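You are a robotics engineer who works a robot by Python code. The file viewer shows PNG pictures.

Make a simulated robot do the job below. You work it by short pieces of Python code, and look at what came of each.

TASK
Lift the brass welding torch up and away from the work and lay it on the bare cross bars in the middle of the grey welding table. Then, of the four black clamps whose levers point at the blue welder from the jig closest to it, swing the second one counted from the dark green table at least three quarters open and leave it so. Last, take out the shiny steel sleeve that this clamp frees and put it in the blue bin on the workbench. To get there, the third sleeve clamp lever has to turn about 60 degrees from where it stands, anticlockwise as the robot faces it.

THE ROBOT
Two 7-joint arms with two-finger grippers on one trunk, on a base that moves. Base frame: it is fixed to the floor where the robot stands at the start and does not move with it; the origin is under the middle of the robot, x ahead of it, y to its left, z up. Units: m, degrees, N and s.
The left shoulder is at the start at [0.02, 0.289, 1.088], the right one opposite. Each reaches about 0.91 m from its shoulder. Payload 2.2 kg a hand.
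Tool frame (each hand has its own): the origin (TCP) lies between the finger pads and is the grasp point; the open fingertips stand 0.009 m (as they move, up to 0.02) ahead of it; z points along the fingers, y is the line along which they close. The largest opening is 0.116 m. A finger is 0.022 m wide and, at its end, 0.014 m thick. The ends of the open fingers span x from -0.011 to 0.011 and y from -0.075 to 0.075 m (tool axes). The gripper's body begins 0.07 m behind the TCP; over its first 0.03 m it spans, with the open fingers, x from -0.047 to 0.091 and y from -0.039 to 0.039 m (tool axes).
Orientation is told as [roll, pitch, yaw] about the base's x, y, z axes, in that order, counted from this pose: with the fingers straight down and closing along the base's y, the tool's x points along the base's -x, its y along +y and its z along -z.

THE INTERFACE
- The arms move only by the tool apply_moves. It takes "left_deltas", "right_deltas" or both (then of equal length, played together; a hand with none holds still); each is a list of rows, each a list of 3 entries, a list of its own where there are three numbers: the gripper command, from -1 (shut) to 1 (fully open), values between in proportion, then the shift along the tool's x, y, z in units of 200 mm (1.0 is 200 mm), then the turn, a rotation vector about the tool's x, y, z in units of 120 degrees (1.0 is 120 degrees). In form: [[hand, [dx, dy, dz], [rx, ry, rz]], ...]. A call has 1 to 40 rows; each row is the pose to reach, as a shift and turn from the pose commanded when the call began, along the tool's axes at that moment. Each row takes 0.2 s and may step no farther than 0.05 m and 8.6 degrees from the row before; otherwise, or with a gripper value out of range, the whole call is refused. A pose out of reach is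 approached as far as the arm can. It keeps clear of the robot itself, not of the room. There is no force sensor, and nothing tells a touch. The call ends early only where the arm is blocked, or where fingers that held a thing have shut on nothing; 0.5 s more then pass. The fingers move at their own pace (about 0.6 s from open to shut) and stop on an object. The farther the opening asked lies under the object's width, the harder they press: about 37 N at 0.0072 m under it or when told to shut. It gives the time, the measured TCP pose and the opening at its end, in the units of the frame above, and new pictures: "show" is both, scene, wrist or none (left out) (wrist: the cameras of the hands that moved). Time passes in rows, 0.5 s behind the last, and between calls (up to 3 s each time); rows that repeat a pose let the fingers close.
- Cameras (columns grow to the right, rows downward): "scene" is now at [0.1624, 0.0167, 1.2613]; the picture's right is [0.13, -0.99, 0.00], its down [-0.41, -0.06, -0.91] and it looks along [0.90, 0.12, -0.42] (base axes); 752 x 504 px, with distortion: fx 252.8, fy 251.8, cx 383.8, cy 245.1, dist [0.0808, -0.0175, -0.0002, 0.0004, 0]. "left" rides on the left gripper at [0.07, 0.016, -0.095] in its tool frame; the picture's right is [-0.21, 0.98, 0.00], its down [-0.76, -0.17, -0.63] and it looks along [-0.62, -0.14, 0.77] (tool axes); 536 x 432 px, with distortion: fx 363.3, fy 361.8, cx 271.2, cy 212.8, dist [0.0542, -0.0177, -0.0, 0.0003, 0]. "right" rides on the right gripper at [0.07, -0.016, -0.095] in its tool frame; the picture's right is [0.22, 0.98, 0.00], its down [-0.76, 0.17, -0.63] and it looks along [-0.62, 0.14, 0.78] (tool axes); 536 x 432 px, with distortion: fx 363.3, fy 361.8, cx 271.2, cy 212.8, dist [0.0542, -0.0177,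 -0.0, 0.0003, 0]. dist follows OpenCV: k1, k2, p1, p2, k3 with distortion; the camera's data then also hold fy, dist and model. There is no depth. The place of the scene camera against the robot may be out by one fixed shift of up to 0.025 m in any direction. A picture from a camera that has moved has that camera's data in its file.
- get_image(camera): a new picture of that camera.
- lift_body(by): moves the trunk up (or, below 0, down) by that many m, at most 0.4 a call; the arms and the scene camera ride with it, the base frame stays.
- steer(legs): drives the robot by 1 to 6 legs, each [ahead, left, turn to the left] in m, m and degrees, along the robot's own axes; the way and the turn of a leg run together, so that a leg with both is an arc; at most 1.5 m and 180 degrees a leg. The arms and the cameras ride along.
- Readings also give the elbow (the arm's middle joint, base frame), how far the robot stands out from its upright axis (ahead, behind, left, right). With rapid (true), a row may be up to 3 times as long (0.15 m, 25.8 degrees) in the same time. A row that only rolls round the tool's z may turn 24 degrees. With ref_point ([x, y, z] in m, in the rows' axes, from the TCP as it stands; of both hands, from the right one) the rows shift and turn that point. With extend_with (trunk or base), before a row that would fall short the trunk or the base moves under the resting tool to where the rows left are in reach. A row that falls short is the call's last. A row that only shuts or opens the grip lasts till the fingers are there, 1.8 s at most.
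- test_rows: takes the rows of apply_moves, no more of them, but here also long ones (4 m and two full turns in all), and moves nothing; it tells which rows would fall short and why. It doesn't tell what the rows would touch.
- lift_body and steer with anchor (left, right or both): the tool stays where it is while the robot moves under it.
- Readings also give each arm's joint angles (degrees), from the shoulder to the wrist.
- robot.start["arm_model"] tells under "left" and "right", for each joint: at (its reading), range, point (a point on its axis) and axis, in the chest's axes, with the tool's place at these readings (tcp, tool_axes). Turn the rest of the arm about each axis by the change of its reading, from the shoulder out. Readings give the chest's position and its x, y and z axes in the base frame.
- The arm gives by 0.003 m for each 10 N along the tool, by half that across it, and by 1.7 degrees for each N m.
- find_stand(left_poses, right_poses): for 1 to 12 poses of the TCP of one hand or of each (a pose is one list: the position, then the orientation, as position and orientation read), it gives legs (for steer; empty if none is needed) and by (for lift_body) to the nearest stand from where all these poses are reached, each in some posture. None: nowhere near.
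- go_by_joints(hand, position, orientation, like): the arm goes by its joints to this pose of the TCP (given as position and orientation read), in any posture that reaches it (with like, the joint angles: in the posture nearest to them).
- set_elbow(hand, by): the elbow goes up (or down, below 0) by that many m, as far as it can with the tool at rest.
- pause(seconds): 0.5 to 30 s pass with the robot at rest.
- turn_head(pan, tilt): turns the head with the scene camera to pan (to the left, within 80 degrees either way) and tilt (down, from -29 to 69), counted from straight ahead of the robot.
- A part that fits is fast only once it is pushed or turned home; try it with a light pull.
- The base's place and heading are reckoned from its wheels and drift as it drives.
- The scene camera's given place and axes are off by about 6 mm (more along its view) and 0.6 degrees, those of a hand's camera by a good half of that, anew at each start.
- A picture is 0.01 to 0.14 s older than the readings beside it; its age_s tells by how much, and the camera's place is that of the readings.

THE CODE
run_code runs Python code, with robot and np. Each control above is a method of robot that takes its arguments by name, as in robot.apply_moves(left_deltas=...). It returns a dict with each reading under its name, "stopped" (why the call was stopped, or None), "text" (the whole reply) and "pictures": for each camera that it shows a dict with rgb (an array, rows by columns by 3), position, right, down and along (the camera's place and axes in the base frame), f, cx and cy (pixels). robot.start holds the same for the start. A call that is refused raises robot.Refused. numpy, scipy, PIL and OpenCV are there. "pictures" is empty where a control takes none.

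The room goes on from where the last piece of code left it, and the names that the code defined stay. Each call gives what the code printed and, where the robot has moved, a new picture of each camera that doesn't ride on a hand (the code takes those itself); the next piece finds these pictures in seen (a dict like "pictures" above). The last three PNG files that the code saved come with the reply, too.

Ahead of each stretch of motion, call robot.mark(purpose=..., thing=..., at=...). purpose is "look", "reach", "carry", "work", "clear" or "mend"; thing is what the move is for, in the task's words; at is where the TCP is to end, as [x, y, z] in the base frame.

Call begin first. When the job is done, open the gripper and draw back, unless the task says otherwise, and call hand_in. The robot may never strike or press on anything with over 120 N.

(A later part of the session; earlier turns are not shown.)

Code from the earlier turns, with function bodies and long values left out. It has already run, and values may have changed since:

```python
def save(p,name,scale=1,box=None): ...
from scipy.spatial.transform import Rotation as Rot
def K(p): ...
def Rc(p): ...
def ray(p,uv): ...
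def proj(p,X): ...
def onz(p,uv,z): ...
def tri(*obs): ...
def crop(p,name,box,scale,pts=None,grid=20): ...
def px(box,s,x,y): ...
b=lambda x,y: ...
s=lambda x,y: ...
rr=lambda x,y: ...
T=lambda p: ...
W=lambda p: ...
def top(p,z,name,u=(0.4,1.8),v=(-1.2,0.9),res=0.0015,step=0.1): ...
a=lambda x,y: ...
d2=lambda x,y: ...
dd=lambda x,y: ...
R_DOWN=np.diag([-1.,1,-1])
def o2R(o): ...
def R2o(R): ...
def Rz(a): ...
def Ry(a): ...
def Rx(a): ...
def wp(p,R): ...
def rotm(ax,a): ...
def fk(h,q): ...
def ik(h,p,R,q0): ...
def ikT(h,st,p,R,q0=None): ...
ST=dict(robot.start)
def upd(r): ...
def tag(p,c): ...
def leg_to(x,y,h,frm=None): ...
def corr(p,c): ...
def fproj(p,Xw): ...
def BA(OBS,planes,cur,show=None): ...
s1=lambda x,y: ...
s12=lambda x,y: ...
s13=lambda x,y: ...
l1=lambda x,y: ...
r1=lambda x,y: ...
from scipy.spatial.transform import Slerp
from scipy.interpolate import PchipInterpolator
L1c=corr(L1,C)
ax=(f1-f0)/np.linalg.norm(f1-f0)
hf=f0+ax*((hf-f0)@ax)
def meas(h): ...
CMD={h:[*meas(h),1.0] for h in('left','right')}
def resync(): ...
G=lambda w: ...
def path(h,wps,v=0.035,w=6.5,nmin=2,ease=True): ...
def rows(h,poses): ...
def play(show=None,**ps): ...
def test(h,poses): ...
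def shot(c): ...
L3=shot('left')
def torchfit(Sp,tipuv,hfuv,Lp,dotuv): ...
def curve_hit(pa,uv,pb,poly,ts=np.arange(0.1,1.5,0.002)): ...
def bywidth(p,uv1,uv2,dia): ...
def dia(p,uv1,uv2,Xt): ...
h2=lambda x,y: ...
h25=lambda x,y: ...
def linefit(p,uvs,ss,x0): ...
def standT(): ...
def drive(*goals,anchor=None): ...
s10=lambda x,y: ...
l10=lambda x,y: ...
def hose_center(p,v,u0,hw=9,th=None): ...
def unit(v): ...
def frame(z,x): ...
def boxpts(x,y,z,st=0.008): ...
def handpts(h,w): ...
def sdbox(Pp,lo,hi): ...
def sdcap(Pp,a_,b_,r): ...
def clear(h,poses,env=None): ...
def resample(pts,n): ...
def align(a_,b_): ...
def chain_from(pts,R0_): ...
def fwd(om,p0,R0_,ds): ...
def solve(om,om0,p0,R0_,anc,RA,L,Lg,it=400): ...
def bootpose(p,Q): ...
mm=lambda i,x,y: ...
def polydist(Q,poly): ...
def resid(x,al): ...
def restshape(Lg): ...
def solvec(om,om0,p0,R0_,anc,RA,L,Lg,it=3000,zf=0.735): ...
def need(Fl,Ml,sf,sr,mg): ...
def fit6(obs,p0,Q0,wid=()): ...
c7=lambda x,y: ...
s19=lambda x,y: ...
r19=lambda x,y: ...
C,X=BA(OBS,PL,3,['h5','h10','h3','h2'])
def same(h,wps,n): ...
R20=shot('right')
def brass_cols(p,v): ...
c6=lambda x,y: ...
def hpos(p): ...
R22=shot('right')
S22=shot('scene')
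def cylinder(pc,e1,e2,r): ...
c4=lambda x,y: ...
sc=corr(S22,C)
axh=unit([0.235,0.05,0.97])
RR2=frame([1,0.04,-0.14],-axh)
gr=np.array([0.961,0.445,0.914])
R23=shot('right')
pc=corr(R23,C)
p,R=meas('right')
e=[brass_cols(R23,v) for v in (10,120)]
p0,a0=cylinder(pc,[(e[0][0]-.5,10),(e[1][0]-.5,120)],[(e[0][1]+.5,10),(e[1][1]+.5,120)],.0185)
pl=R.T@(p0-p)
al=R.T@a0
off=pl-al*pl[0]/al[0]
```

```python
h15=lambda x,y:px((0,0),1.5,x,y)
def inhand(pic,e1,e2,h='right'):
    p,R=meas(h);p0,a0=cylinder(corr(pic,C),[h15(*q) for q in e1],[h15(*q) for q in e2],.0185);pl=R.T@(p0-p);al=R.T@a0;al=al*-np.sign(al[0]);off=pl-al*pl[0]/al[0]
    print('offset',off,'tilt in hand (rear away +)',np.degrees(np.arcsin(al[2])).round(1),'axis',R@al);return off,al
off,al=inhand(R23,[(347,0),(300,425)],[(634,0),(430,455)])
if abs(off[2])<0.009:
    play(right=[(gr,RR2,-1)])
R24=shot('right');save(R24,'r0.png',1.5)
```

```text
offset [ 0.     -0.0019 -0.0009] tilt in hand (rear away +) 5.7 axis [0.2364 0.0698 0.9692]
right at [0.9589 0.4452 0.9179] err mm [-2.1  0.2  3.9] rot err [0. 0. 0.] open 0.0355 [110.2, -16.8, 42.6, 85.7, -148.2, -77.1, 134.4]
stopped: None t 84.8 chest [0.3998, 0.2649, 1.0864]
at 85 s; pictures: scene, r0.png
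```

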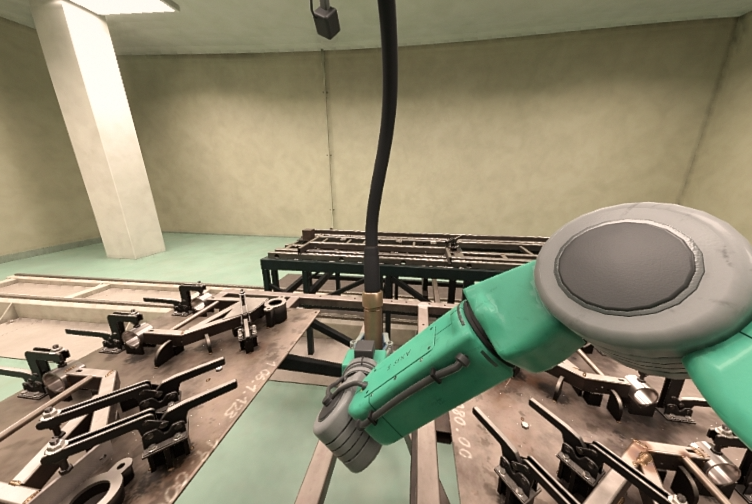

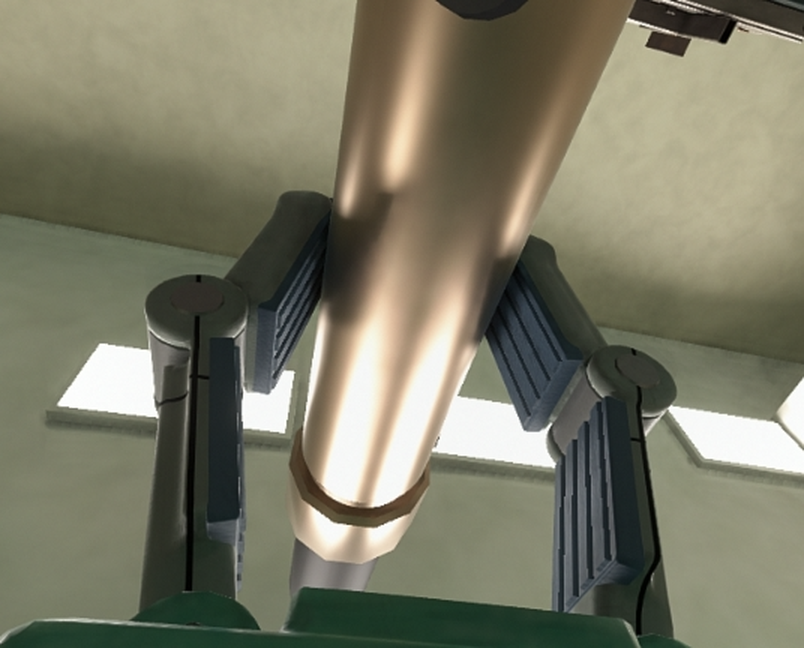

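```python
def RRt(th,yaw=2): return Rz(yaw)@Ry(-(90-(th-6)))@R_DOWN
n=18
wr=[([0.90,0.432,0.915],RRt(48),-1),([0.83,0.42,0.88],RRt(86),-1)]
wl=[([1.035,0.425,1.43],frame([0.85,-0.5,0.12],[0.15,0.2,-1]),-1),([1.085,0.42,1.215],frame([0.82,-0.55,0.12],[0.4,0.4,-0.8]),-1)]
def timed(h,wps,n):
    P_=np.array([CMD[h][0]]+[q[0] for q in wps]);rs=Rot.from_matrix([CMD[h][1]]+[q[1] for q in wps]);G_=[CMD[h][2]]+[q[2] for q in wps];t=np.linspace(0,1,len(P_))
    sp=np.ones(n);sp[[0,-1]]=.45;sp[[1,-2]]=.85;tt=np.clip(np.cumsum(sp)/sp.sum(),0,1)
    return list(zip(PchipInterpolator(t,P_)(tt),Slerp(t,rs)(tt).as_matrix(),np.interp(tt,t,G_)))
pr=timed('right',wr,n);pl_=timed('left',wl,n)
for (p,R,_),(q,Rl,_) in list(zip(pr,pl_))[::2]+[(pr[-1],pl_[-1])]:
    a_=R@[-0.995,0,0.1];be=p+a_*0.21;print((q-be).round(3),round(np.linalg.norm(q-be),3),'tip',(p-a_*.308+R@[0,0.035,0.067]).round(3),'wrists',round(np.linalg.norm(p-R[:,2]*.2075-q+Rl[:,2]*.2075),3))
print(robot.test_rows(left_deltas=rows('left',pl_),right_deltas=rows('right',pr))['text'])
```

```text
[-0.049 -0.034  0.416] 0.42 tip [0.94  0.467 0.605] wrists 0.572
[-0.044 -0.028  0.408] 0.412 tip [0.887 0.465 0.61 ] wrists 0.53
[-0.037 -0.022  0.398] 0.4 tip [0.83  0.463 0.622] wrists 0.482
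[-0.029 -0.017  0.386] 0.387 tip [0.774 0.462 0.64 ] wrists 0.432
[-0.02  -0.012  0.374] 0.375 tip [0.721 0.461 0.663] wrists 0.382
[-0.011 -0.01   0.364] 0.364 tip [0.667 0.456 0.692] wrists 0.333
[ 0.003 -0.009  0.352] 0.353 tip [0.618 0.452 0.722] wrists 0.285
[ 0.02  -0.008  0.339] 0.339 tip [0.575 0.449 0.753] wrists 0.24
[ 0.04  -0.007  0.324] 0.326 tip [0.541 0.445 0.783] wrists 0.205
[ 0.046 -0.007  0.319] 0.323 tip [0.533 0.445 0.791] wrists 0.197
every row is in reach
at 85 s; pictures: scene
```

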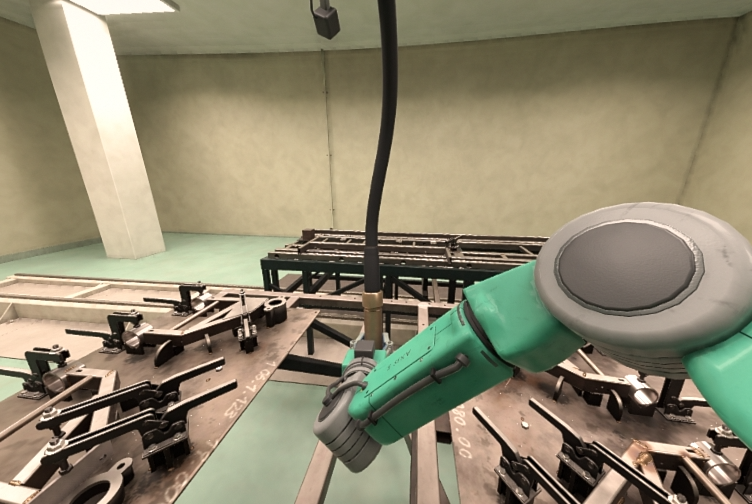

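```python
robot.mark(purpose="mend", thing="brass welding torch", at=W([0.83,0.42,0.88]).tolist())
play(left=pl_,right=pr)
print(T(ST['left_elbow']),T(ST['right_elbow']))
S25=shot('scene');save(S25,'s.png',2);R25=shot('right');save(R25,'r.png',1.5);L25=shot('left');save(L25,'l.png',1)
```

```text
left at [1.0867 0.4199 1.2185] err mm [ 1.7 -0.1  3.5] rot err [-0.4 -0.8  0.2] open 0.0132 [135.8, -3.1, 17.5, 75.0, -37.9, 39.5, -11.3]
right at [0.83   0.4201 0.8781] err mm [-0.   0.1 -1.9] rot err [-0.4 -0.1  1.2] open 0.0352 [108.1, -0.3, 68.0, 85.6, -80.1, -69.2, 82.3]
stopped: None t 88.9 chest [0.4004, 0.2641, 1.0849]
[0.6084 0.6188 1.3247] [0.7099 0.1036 1.1882]
at 89 s; pictures: scene, s.png, r.png, l.png
```

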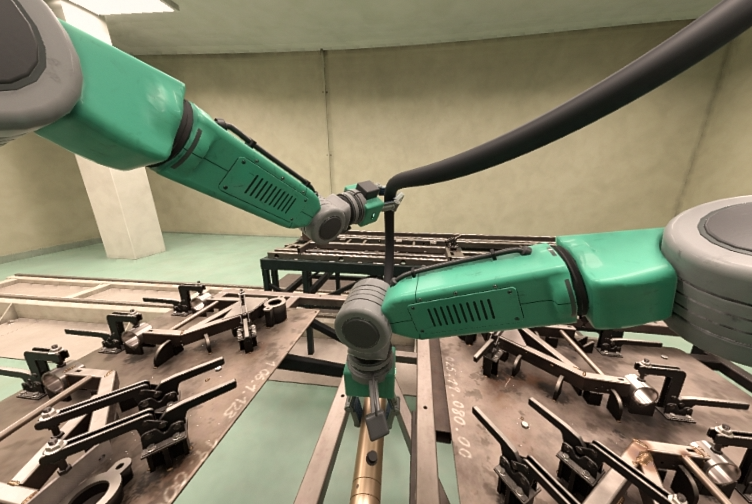

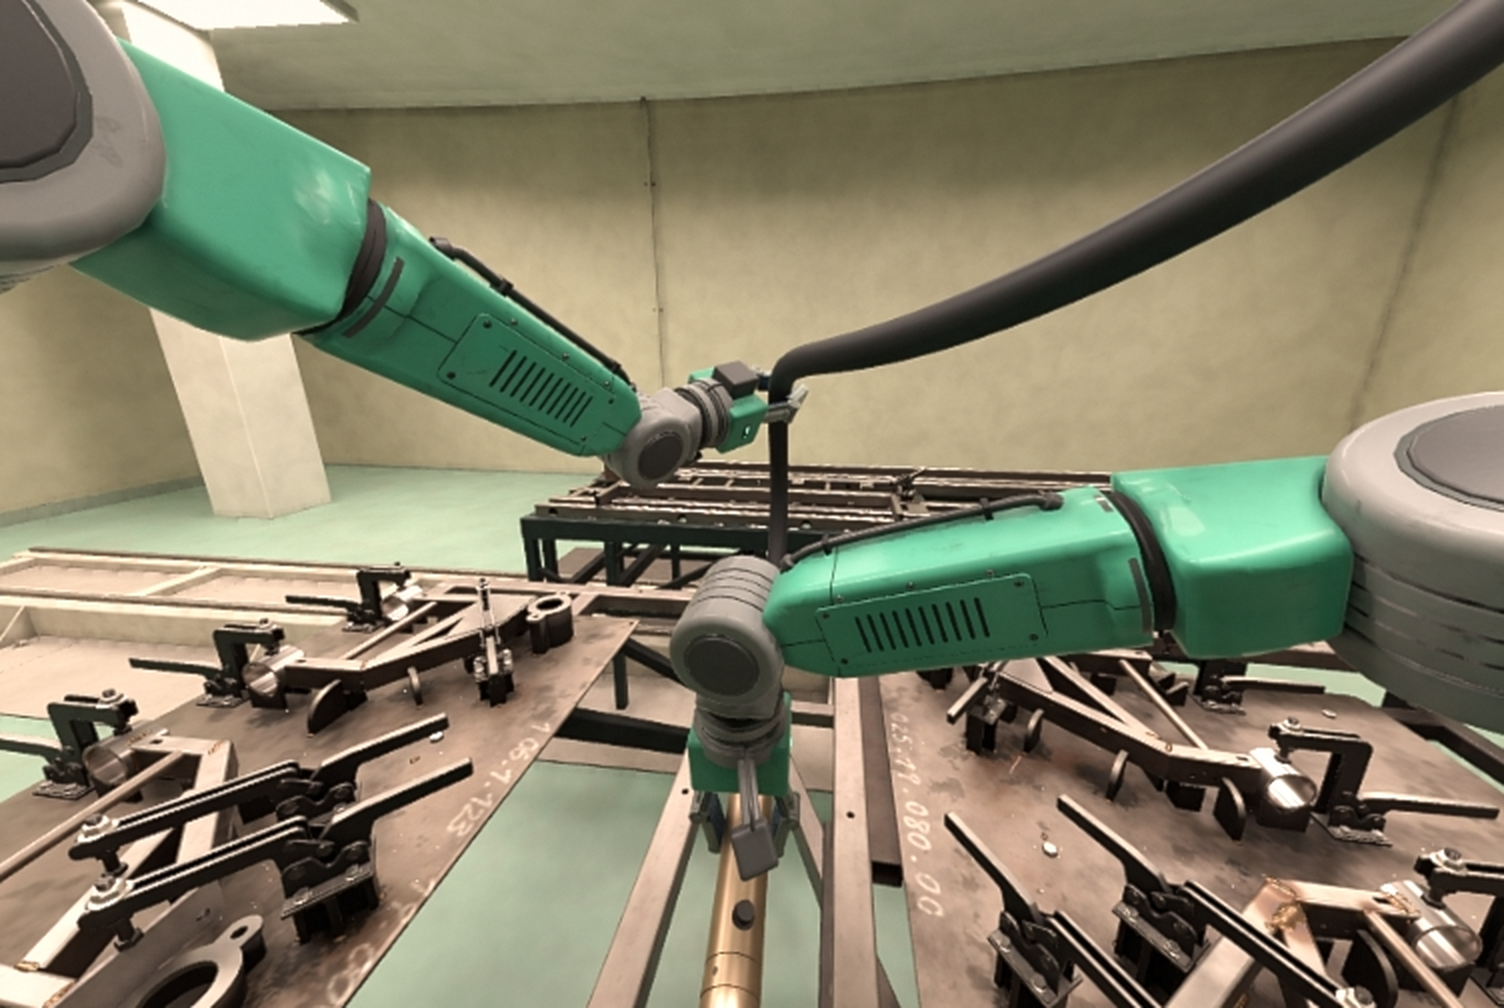

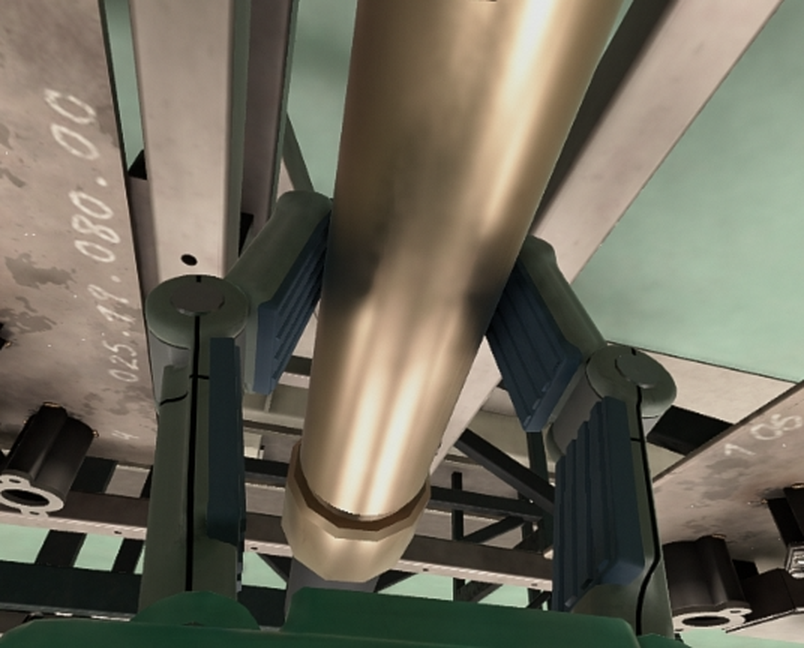

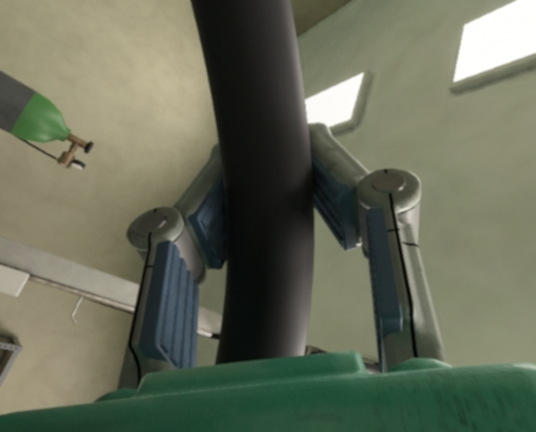

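```python
p,R,_=CMD['left']
robot.mark(purpose="clear", thing="hose of the brass welding torch", at=W([0.76,0.72,0.97]).tolist())
pl_=[(p,R,G(0.03)),(p,R,G(0.06)),(p,R,G(0.07))]
CMD['left'][2]=G(0.07)
pl_+=path('left',[(p-R[:,2]*0.08+[0,0.02,0],R,G(0.07)),([0.90,0.64,1.10],Rz(-30)@Ry(-45)@R_DOWN,G(0.07)),([0.76,0.72,0.97],Rz(-30)@R_DOWN,G(0.07))],w=7.5)
t_=test('left',pl_)
if 'every row' in t_['text']:
    play(left=pl_)
upd(robot.turn_head(pan=3,tilt=42))
S26=shot('scene');save(S26,'s.png',2);R26=shot('right');save(R26,'r.png',1.5);L26=shot('left');save(L26,'l.png',2)
```

```text
every row is in reach
left at [0.7611 0.7231 0.968 ] err mm [ 1.1  3.1 -2. ] rot err [-0.2  0.1 -0.2] open 0.068 [151.7, 37.8, 20.3, 112.5, -51.1, -59.5, 1.1]
stopped: None t 95.3 chest [0.3996, 0.2659, 1.0847]
at 97 s; pictures: scene, s.png, r.png, l.png
```

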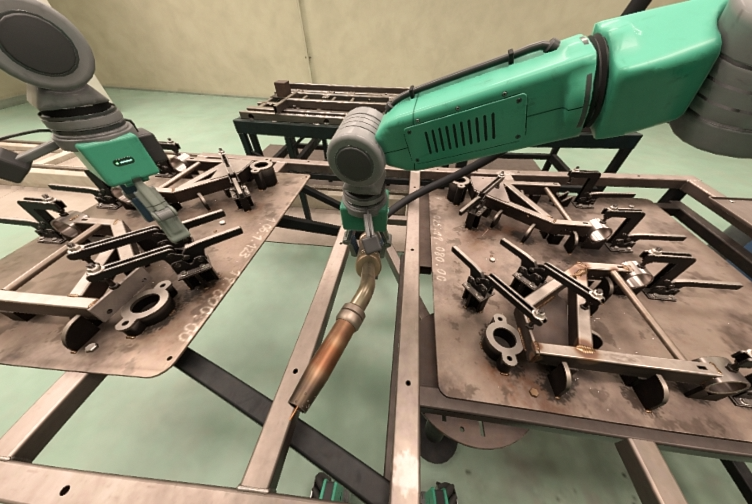

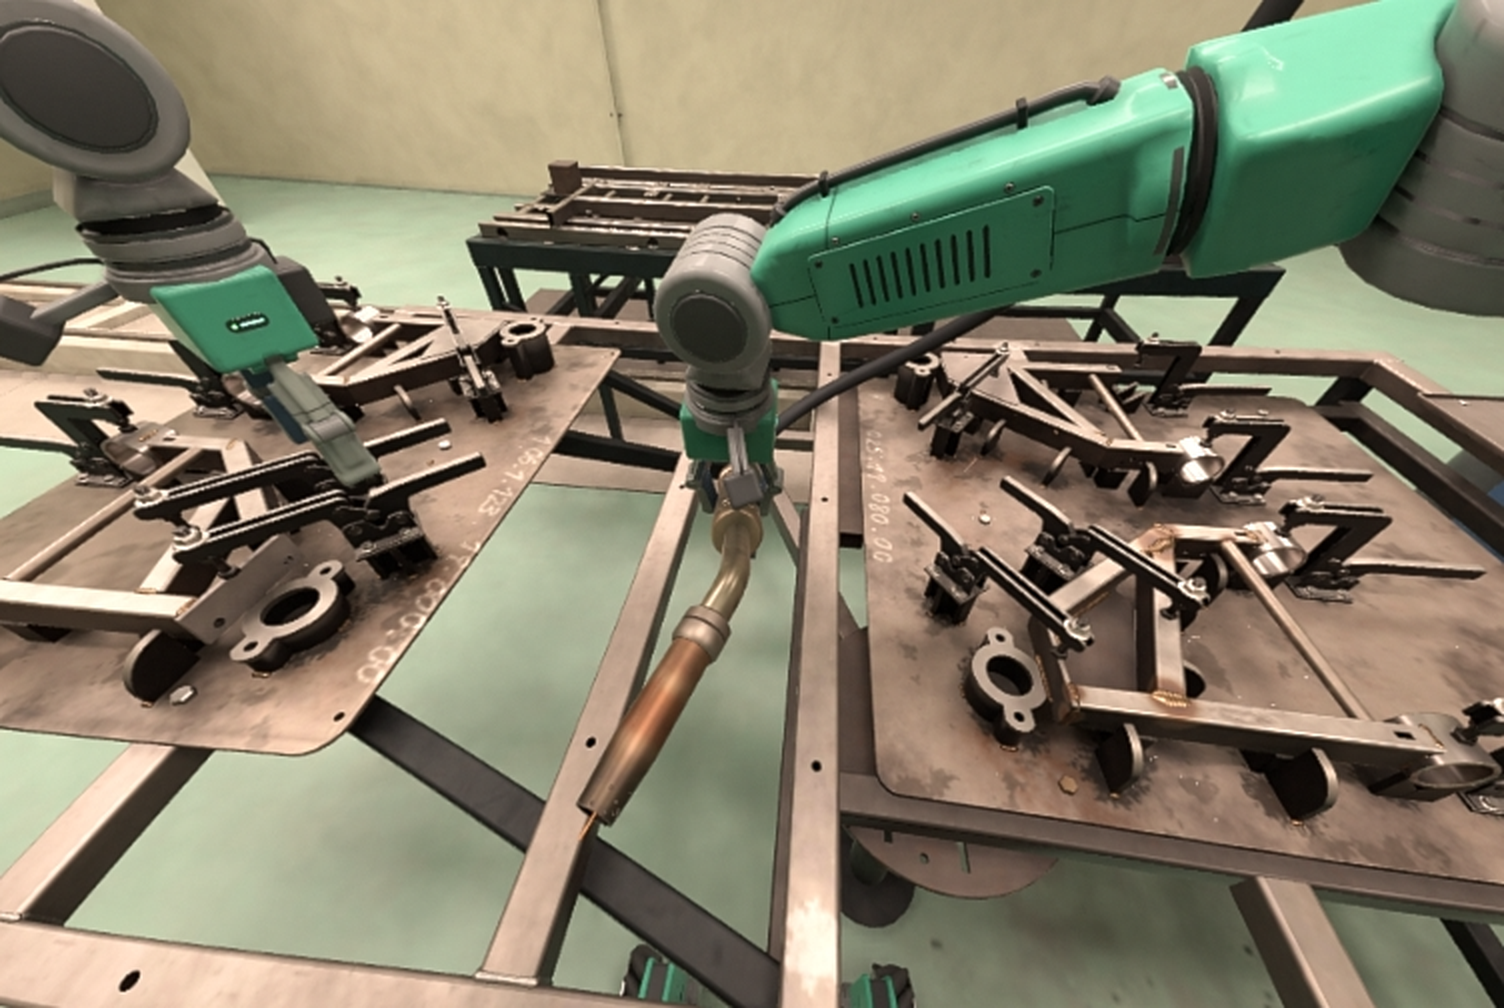

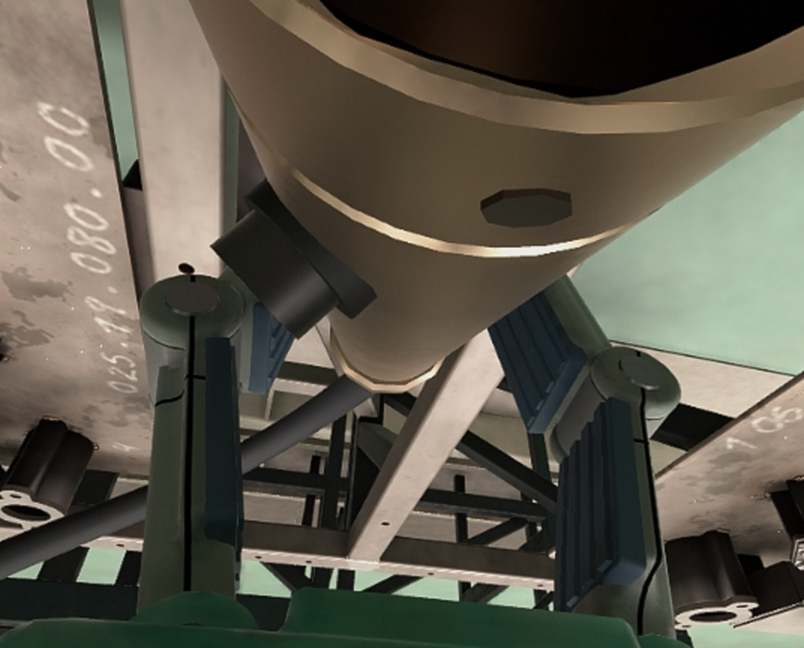

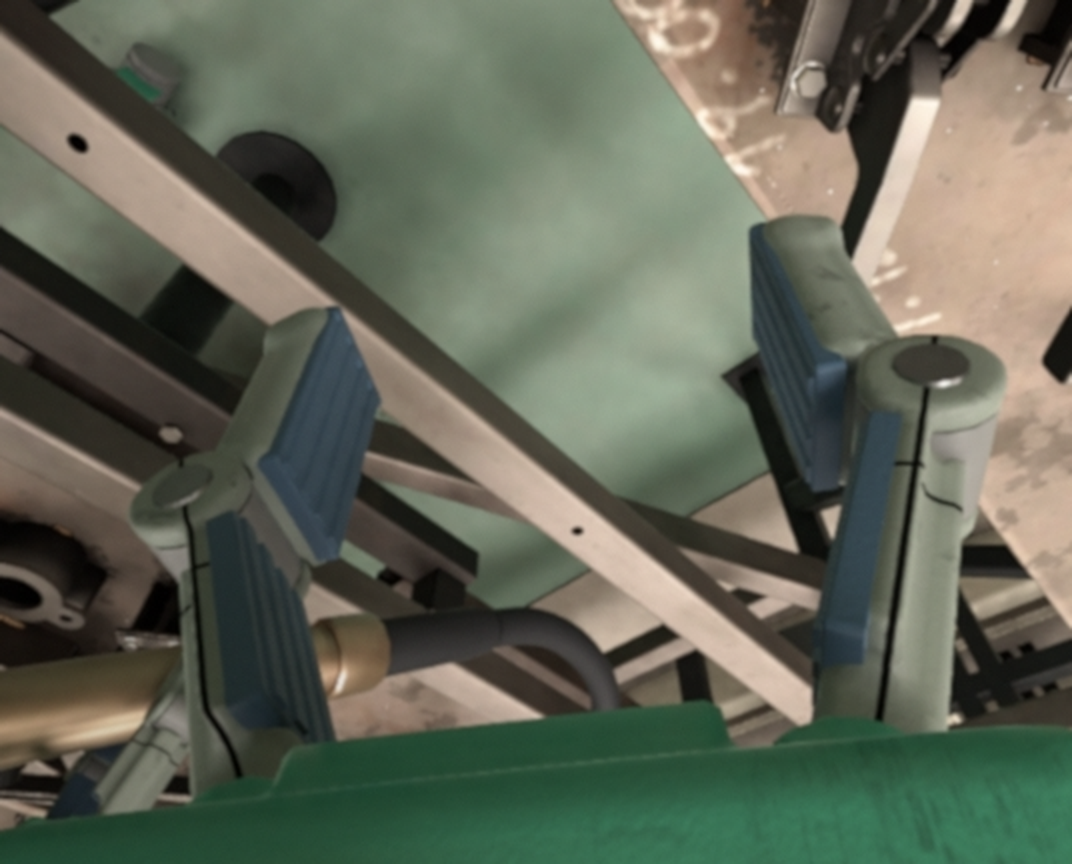

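```python
S27=shot('scene');R27=shot('right');L27=shot('left');save(R27,'r.png',1.5);crop(S27,'s.png',(270,190,430,440),5);crop(L27,'l.png',(0,270,330,432),4)
Q0=Rz(2)@Ry(22)@Rx(-30)
hfp,Qh=fit6([(S26,'hf',h2(737,531)),(S26,'bend',h2(732,577)),(S26,'nb',h2(702,628)),(S26,'tip',h2(595,813)),(L26,'be',h2(498,625)),(L26,'c1',h2(372,648))],np.array([.71,.42,.93]),Q0)
print(Rot.from_matrix(Qh).as_euler('ZYX',degrees=True));p,R=meas('right');print(Qh.T@(p-hfp),ST['right_opening'])
```

```text
hf [0.716  0.4048 0.9414] axis [ 0.8368  0.1742 -0.5191] lat [-0.4921  0.6549 -0.5735] tip [0.5276 0.4234 0.9912] res [-2.9  2.3 -1.1  0.6  2.2 -1.2  0.1 -0.4 -0.5  0.4 -0.1  0.5  0.1 -0.3
  0.2]
[ 11.7588  31.271  -42.1471]
[ 0.1296 -0.0097 -0.0023] 0.038
at 97 s; pictures: r.png, s.png, l.png
```

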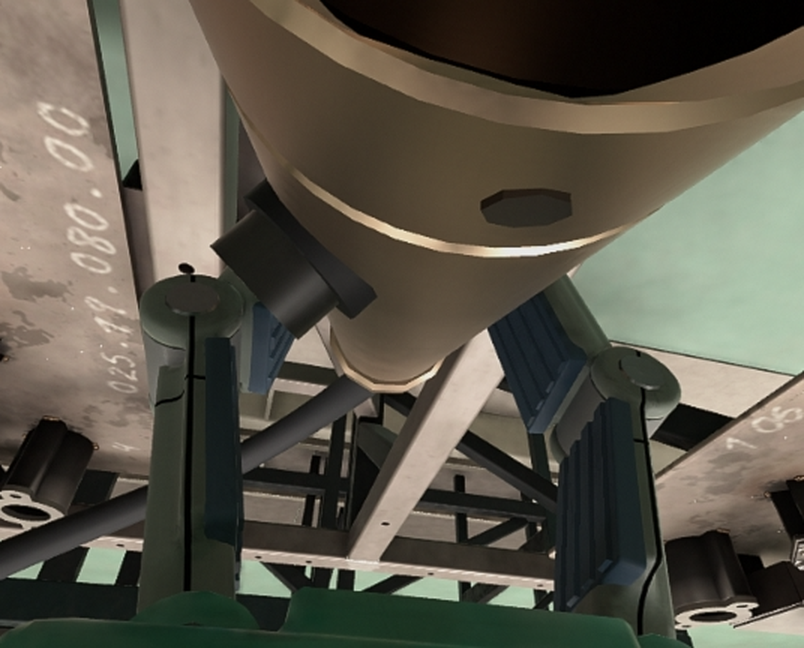

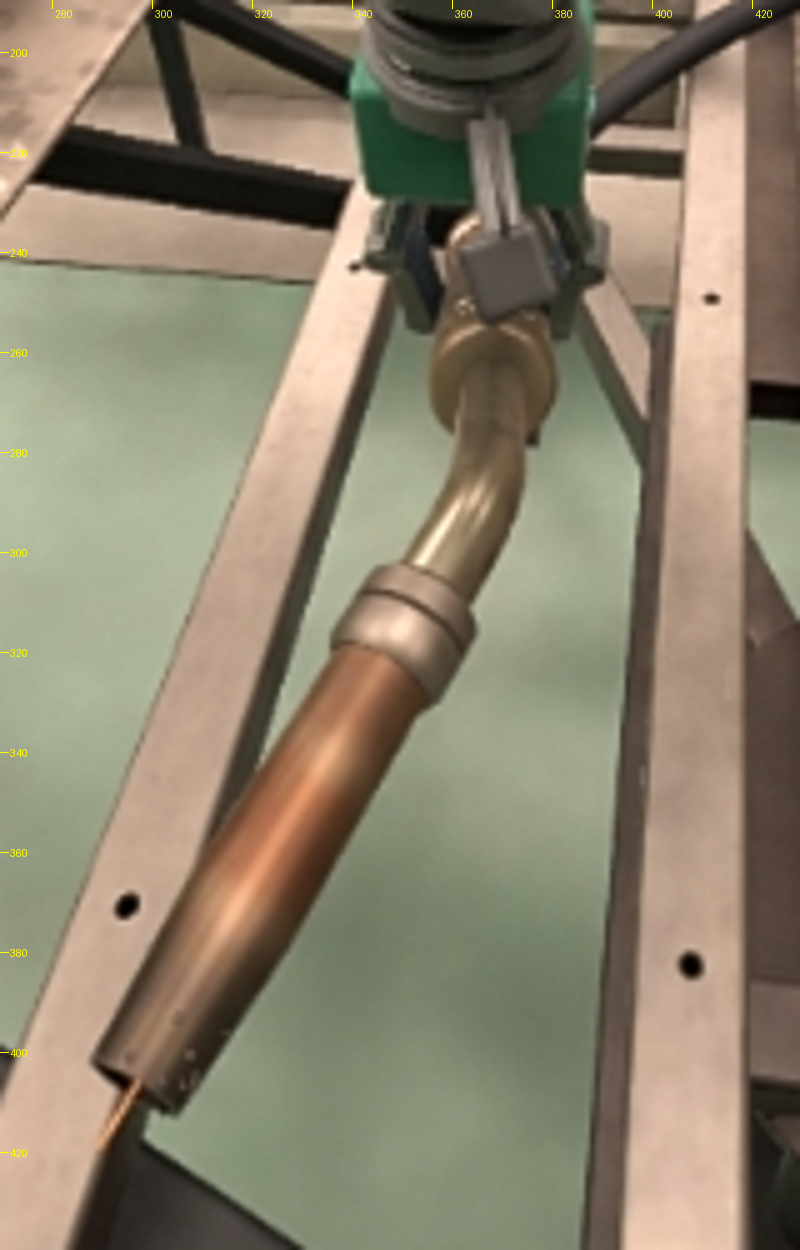

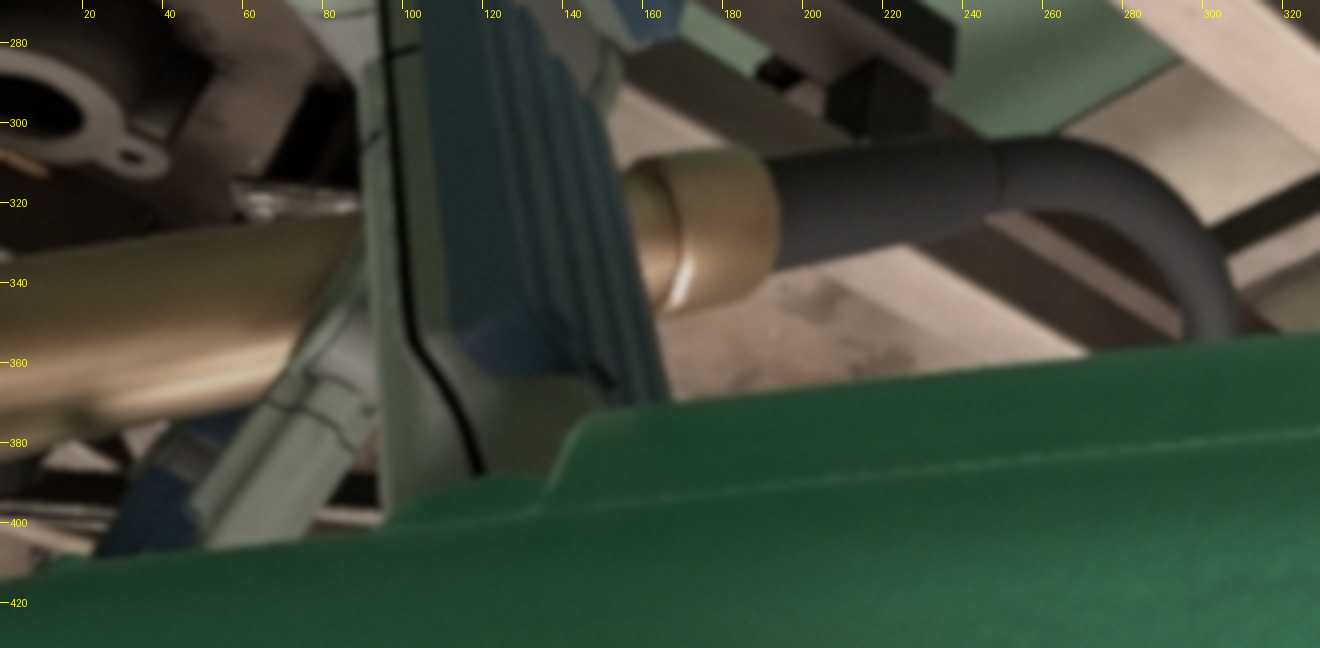

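```python
robot.mark(purpose="carry", thing="brass welding torch", at=W([0.895,0.441,0.741]).tolist())
pr=path('right',[([0.85,0.425,0.90],Rz(18)@Ry(-22)@R_DOWN,-1),([0.895,0.441,0.855],Rz(66)@Ry(-25)@R_DOWN,-1)],w=5)
t_=test('right',pr+[(np.array([0.895,0.441,0.74]),Rz(66)@Ry(-25)@R_DOWN,-1)])
if 'every row' in t_['text']: play(right=pr)
S28=shot('scene');save(S28,'s.png',2);R28=shot('right');save(R28,'r.png',1.5);L28=shot('left');save(L28,'l.png',2)
```

```text
every row is in reach
right at [0.8947 0.4403 0.8525] err mm [-0.3 -0.7 -2.5] rot err [ 0.1  0.7 -0.8] open 0.038 [97.5, 7.7, 72.6, 79.7, -83.0, -50.6, 9.2]
stopped: None t 100.3 chest [0.3984, 0.2659, 1.0861]
at 100 s; pictures: scene, s.png, r.png, l.png
```

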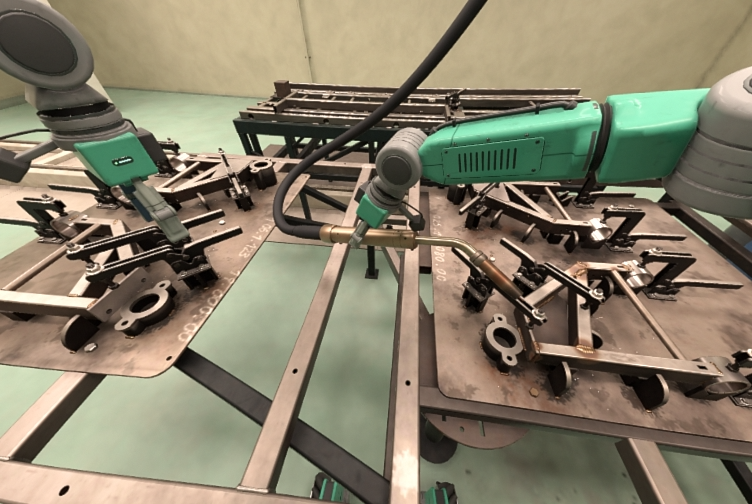

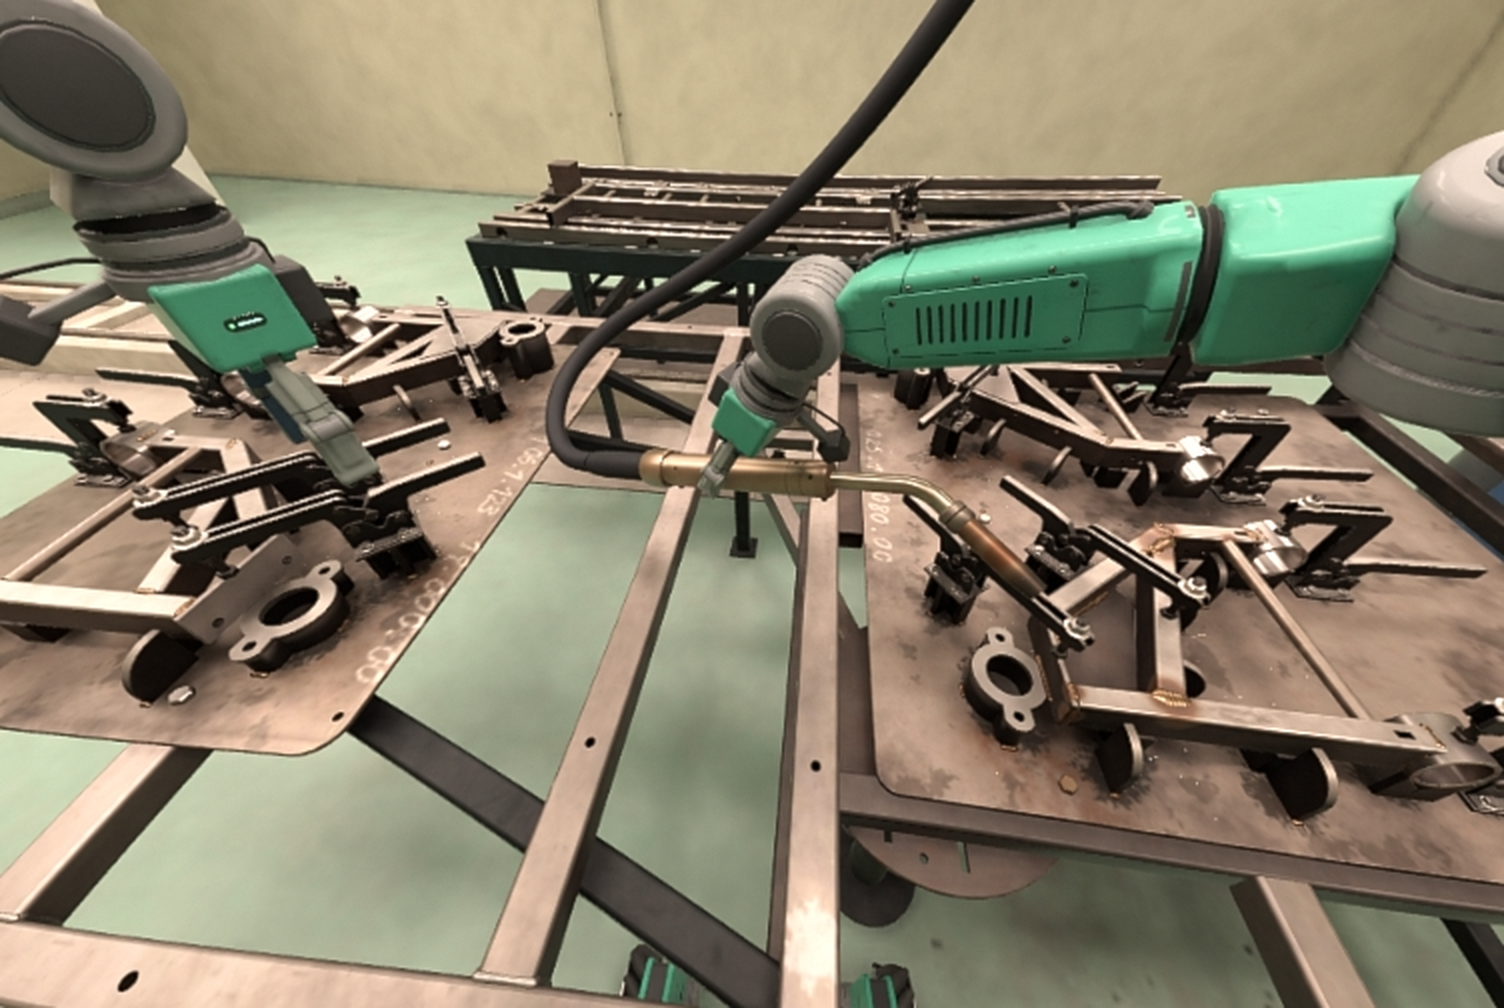

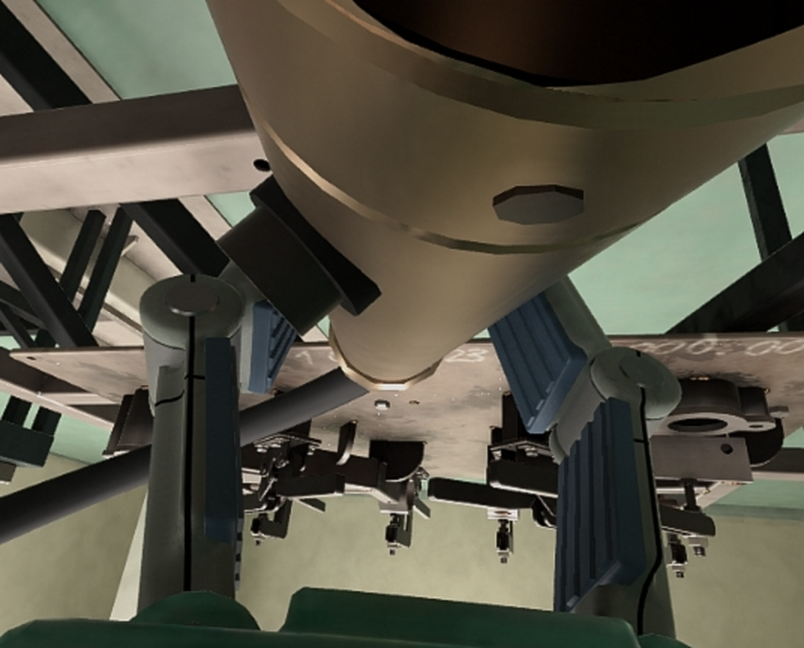

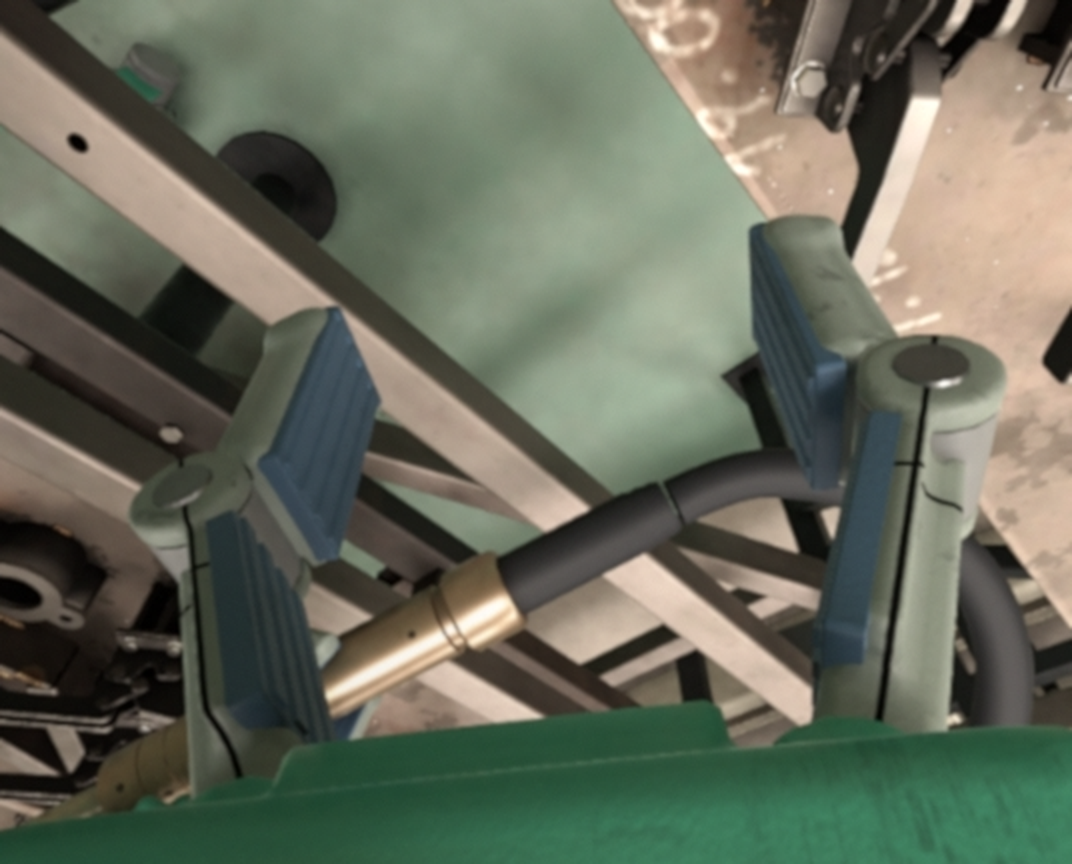

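```python
S29=shot('scene');crop(S29,'s.png',(265,180,545,340),5)
hfp,Qh=fit6([(S28,'hf',h2(831,481)),(S28,'bend',h2(924,488)),(S28,'nb',h2(957,519)),(S28,'tip',h2(1040,595)),(S28,'c1',h2(644,467)),(S28,'be',h2(586,461)),(L28,'be',h2(672,505)),(L28,'c1',h2(510,586)),(L28,'c0',h2(450,612))],np.array([.85,.33,.88]),Rz(72)@Ry(16)@Rx(-42))
print(Rot.from_matrix(Qh).as_euler('ZYX',degrees=True));p,R=meas('right');print(Qh.T@(p-hfp),ST['right_opening'])
s28=corr(S28,C);print(T(onz(s28,h2(815.5,766),.7195)),T(onz(s28,h2(589.5,742.5),.7195)),T(onz(s28,h2(1019.5,718),.6865)),T(onz(s28,h2(999,637),.6865)),T(onz(s28,h2(868,600),.637)))
```

```text
hf [0.8578 0.3235 0.8753] axis [ 0.2887  0.9271 -0.2389] lat [-0.7538  0.0663 -0.6538] tip [0.7482 0.1614 0.8685] res [ 2.4  0.9 -3.3  2.5 -2.  -1.7 -2.3 -1.3  1.9 -0.2  0.3  0.1 -0.3 -1.
 -2.   0.5 -0.5  2.1  0.2 -0.1 -0.1]
[ 72.7014  13.8245 -42.3187]
[ 0.1244 -0.0052  0.005 ] 0.038
[0.6492 0.326  0.7195] [0.6479 0.533  0.7195] [0.7316 0.1206 0.6865] [0.824  0.1188 0.6865] [0.8933 0.2577 0.637 ]
at 100 s; pictures: s.png
```

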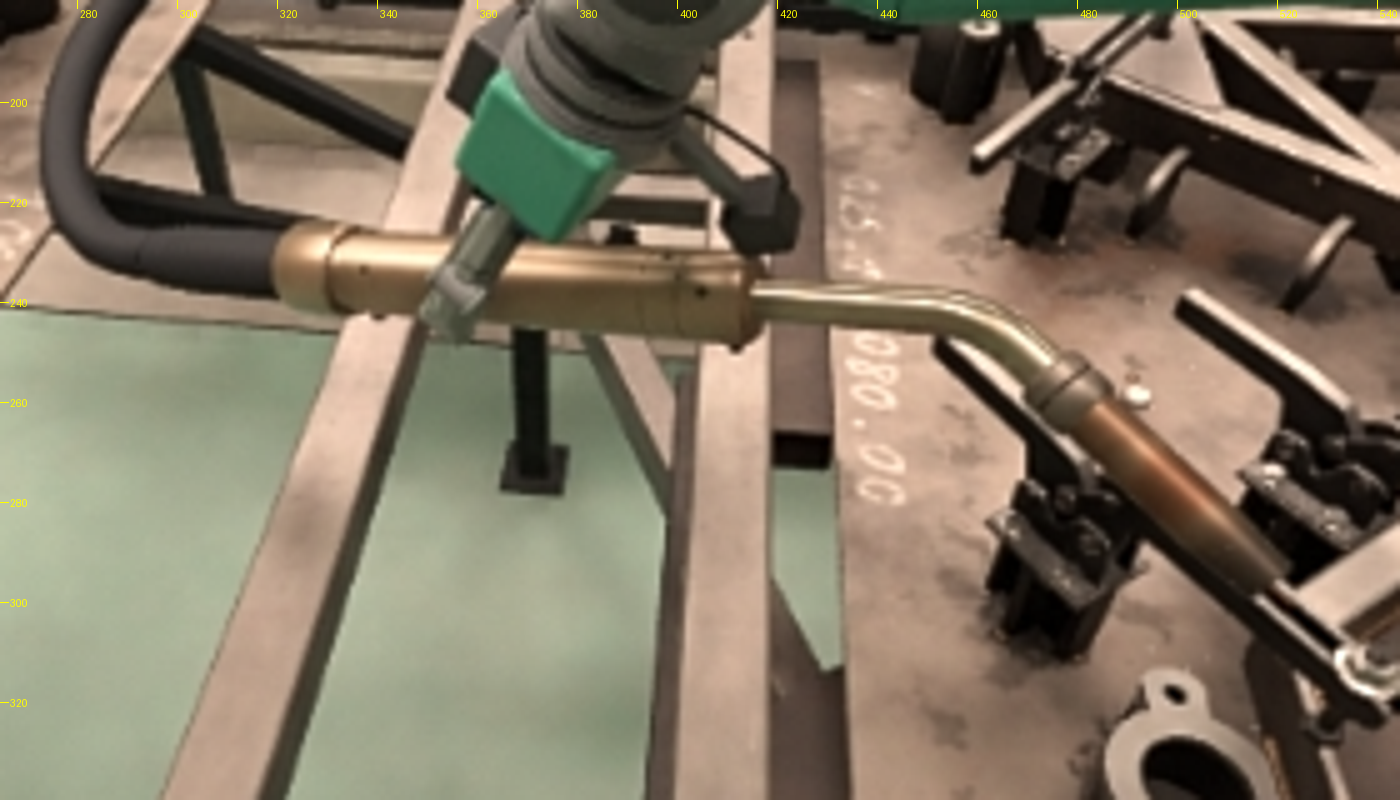

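```python
RL=Rz(60)@Ry(-33)@R_DOWN;pL=np.array([0.886,0.439,0.745])
play(right=path('right',[([0.887,0.439,0.80],Rz(60.5)@Ry(-32)@R_DOWN,-1),(pL,RL,-1)],v=0.018,w=4))
S30=shot('scene');crop(S30,'s.png',(265,200,545,380),5);R30=shot('right');save(R30,'r.png',1.5);L30=shot('left');save(L30,'l.png',2);print(ST['chest axes'])
```

```text
right at [0.8837 0.4401 0.7509] err mm [-2.3  1.1  5.9] rot err [ 0.6  0.2 -0.3] open 0.038 [89.6, 8.9, 64.7, 84.0, -105.0, -33.6, 30.0]
stopped: None t 102.5 chest [0.3994, 0.2666, 1.0836]
[[0.9876, -0.1568, -0.0042], [0.1568, 0.9876, -0.0018], [0.0044, 0.0011, 1.0]]
at 103 s; pictures: scene, s.png, r.png, l.png
```

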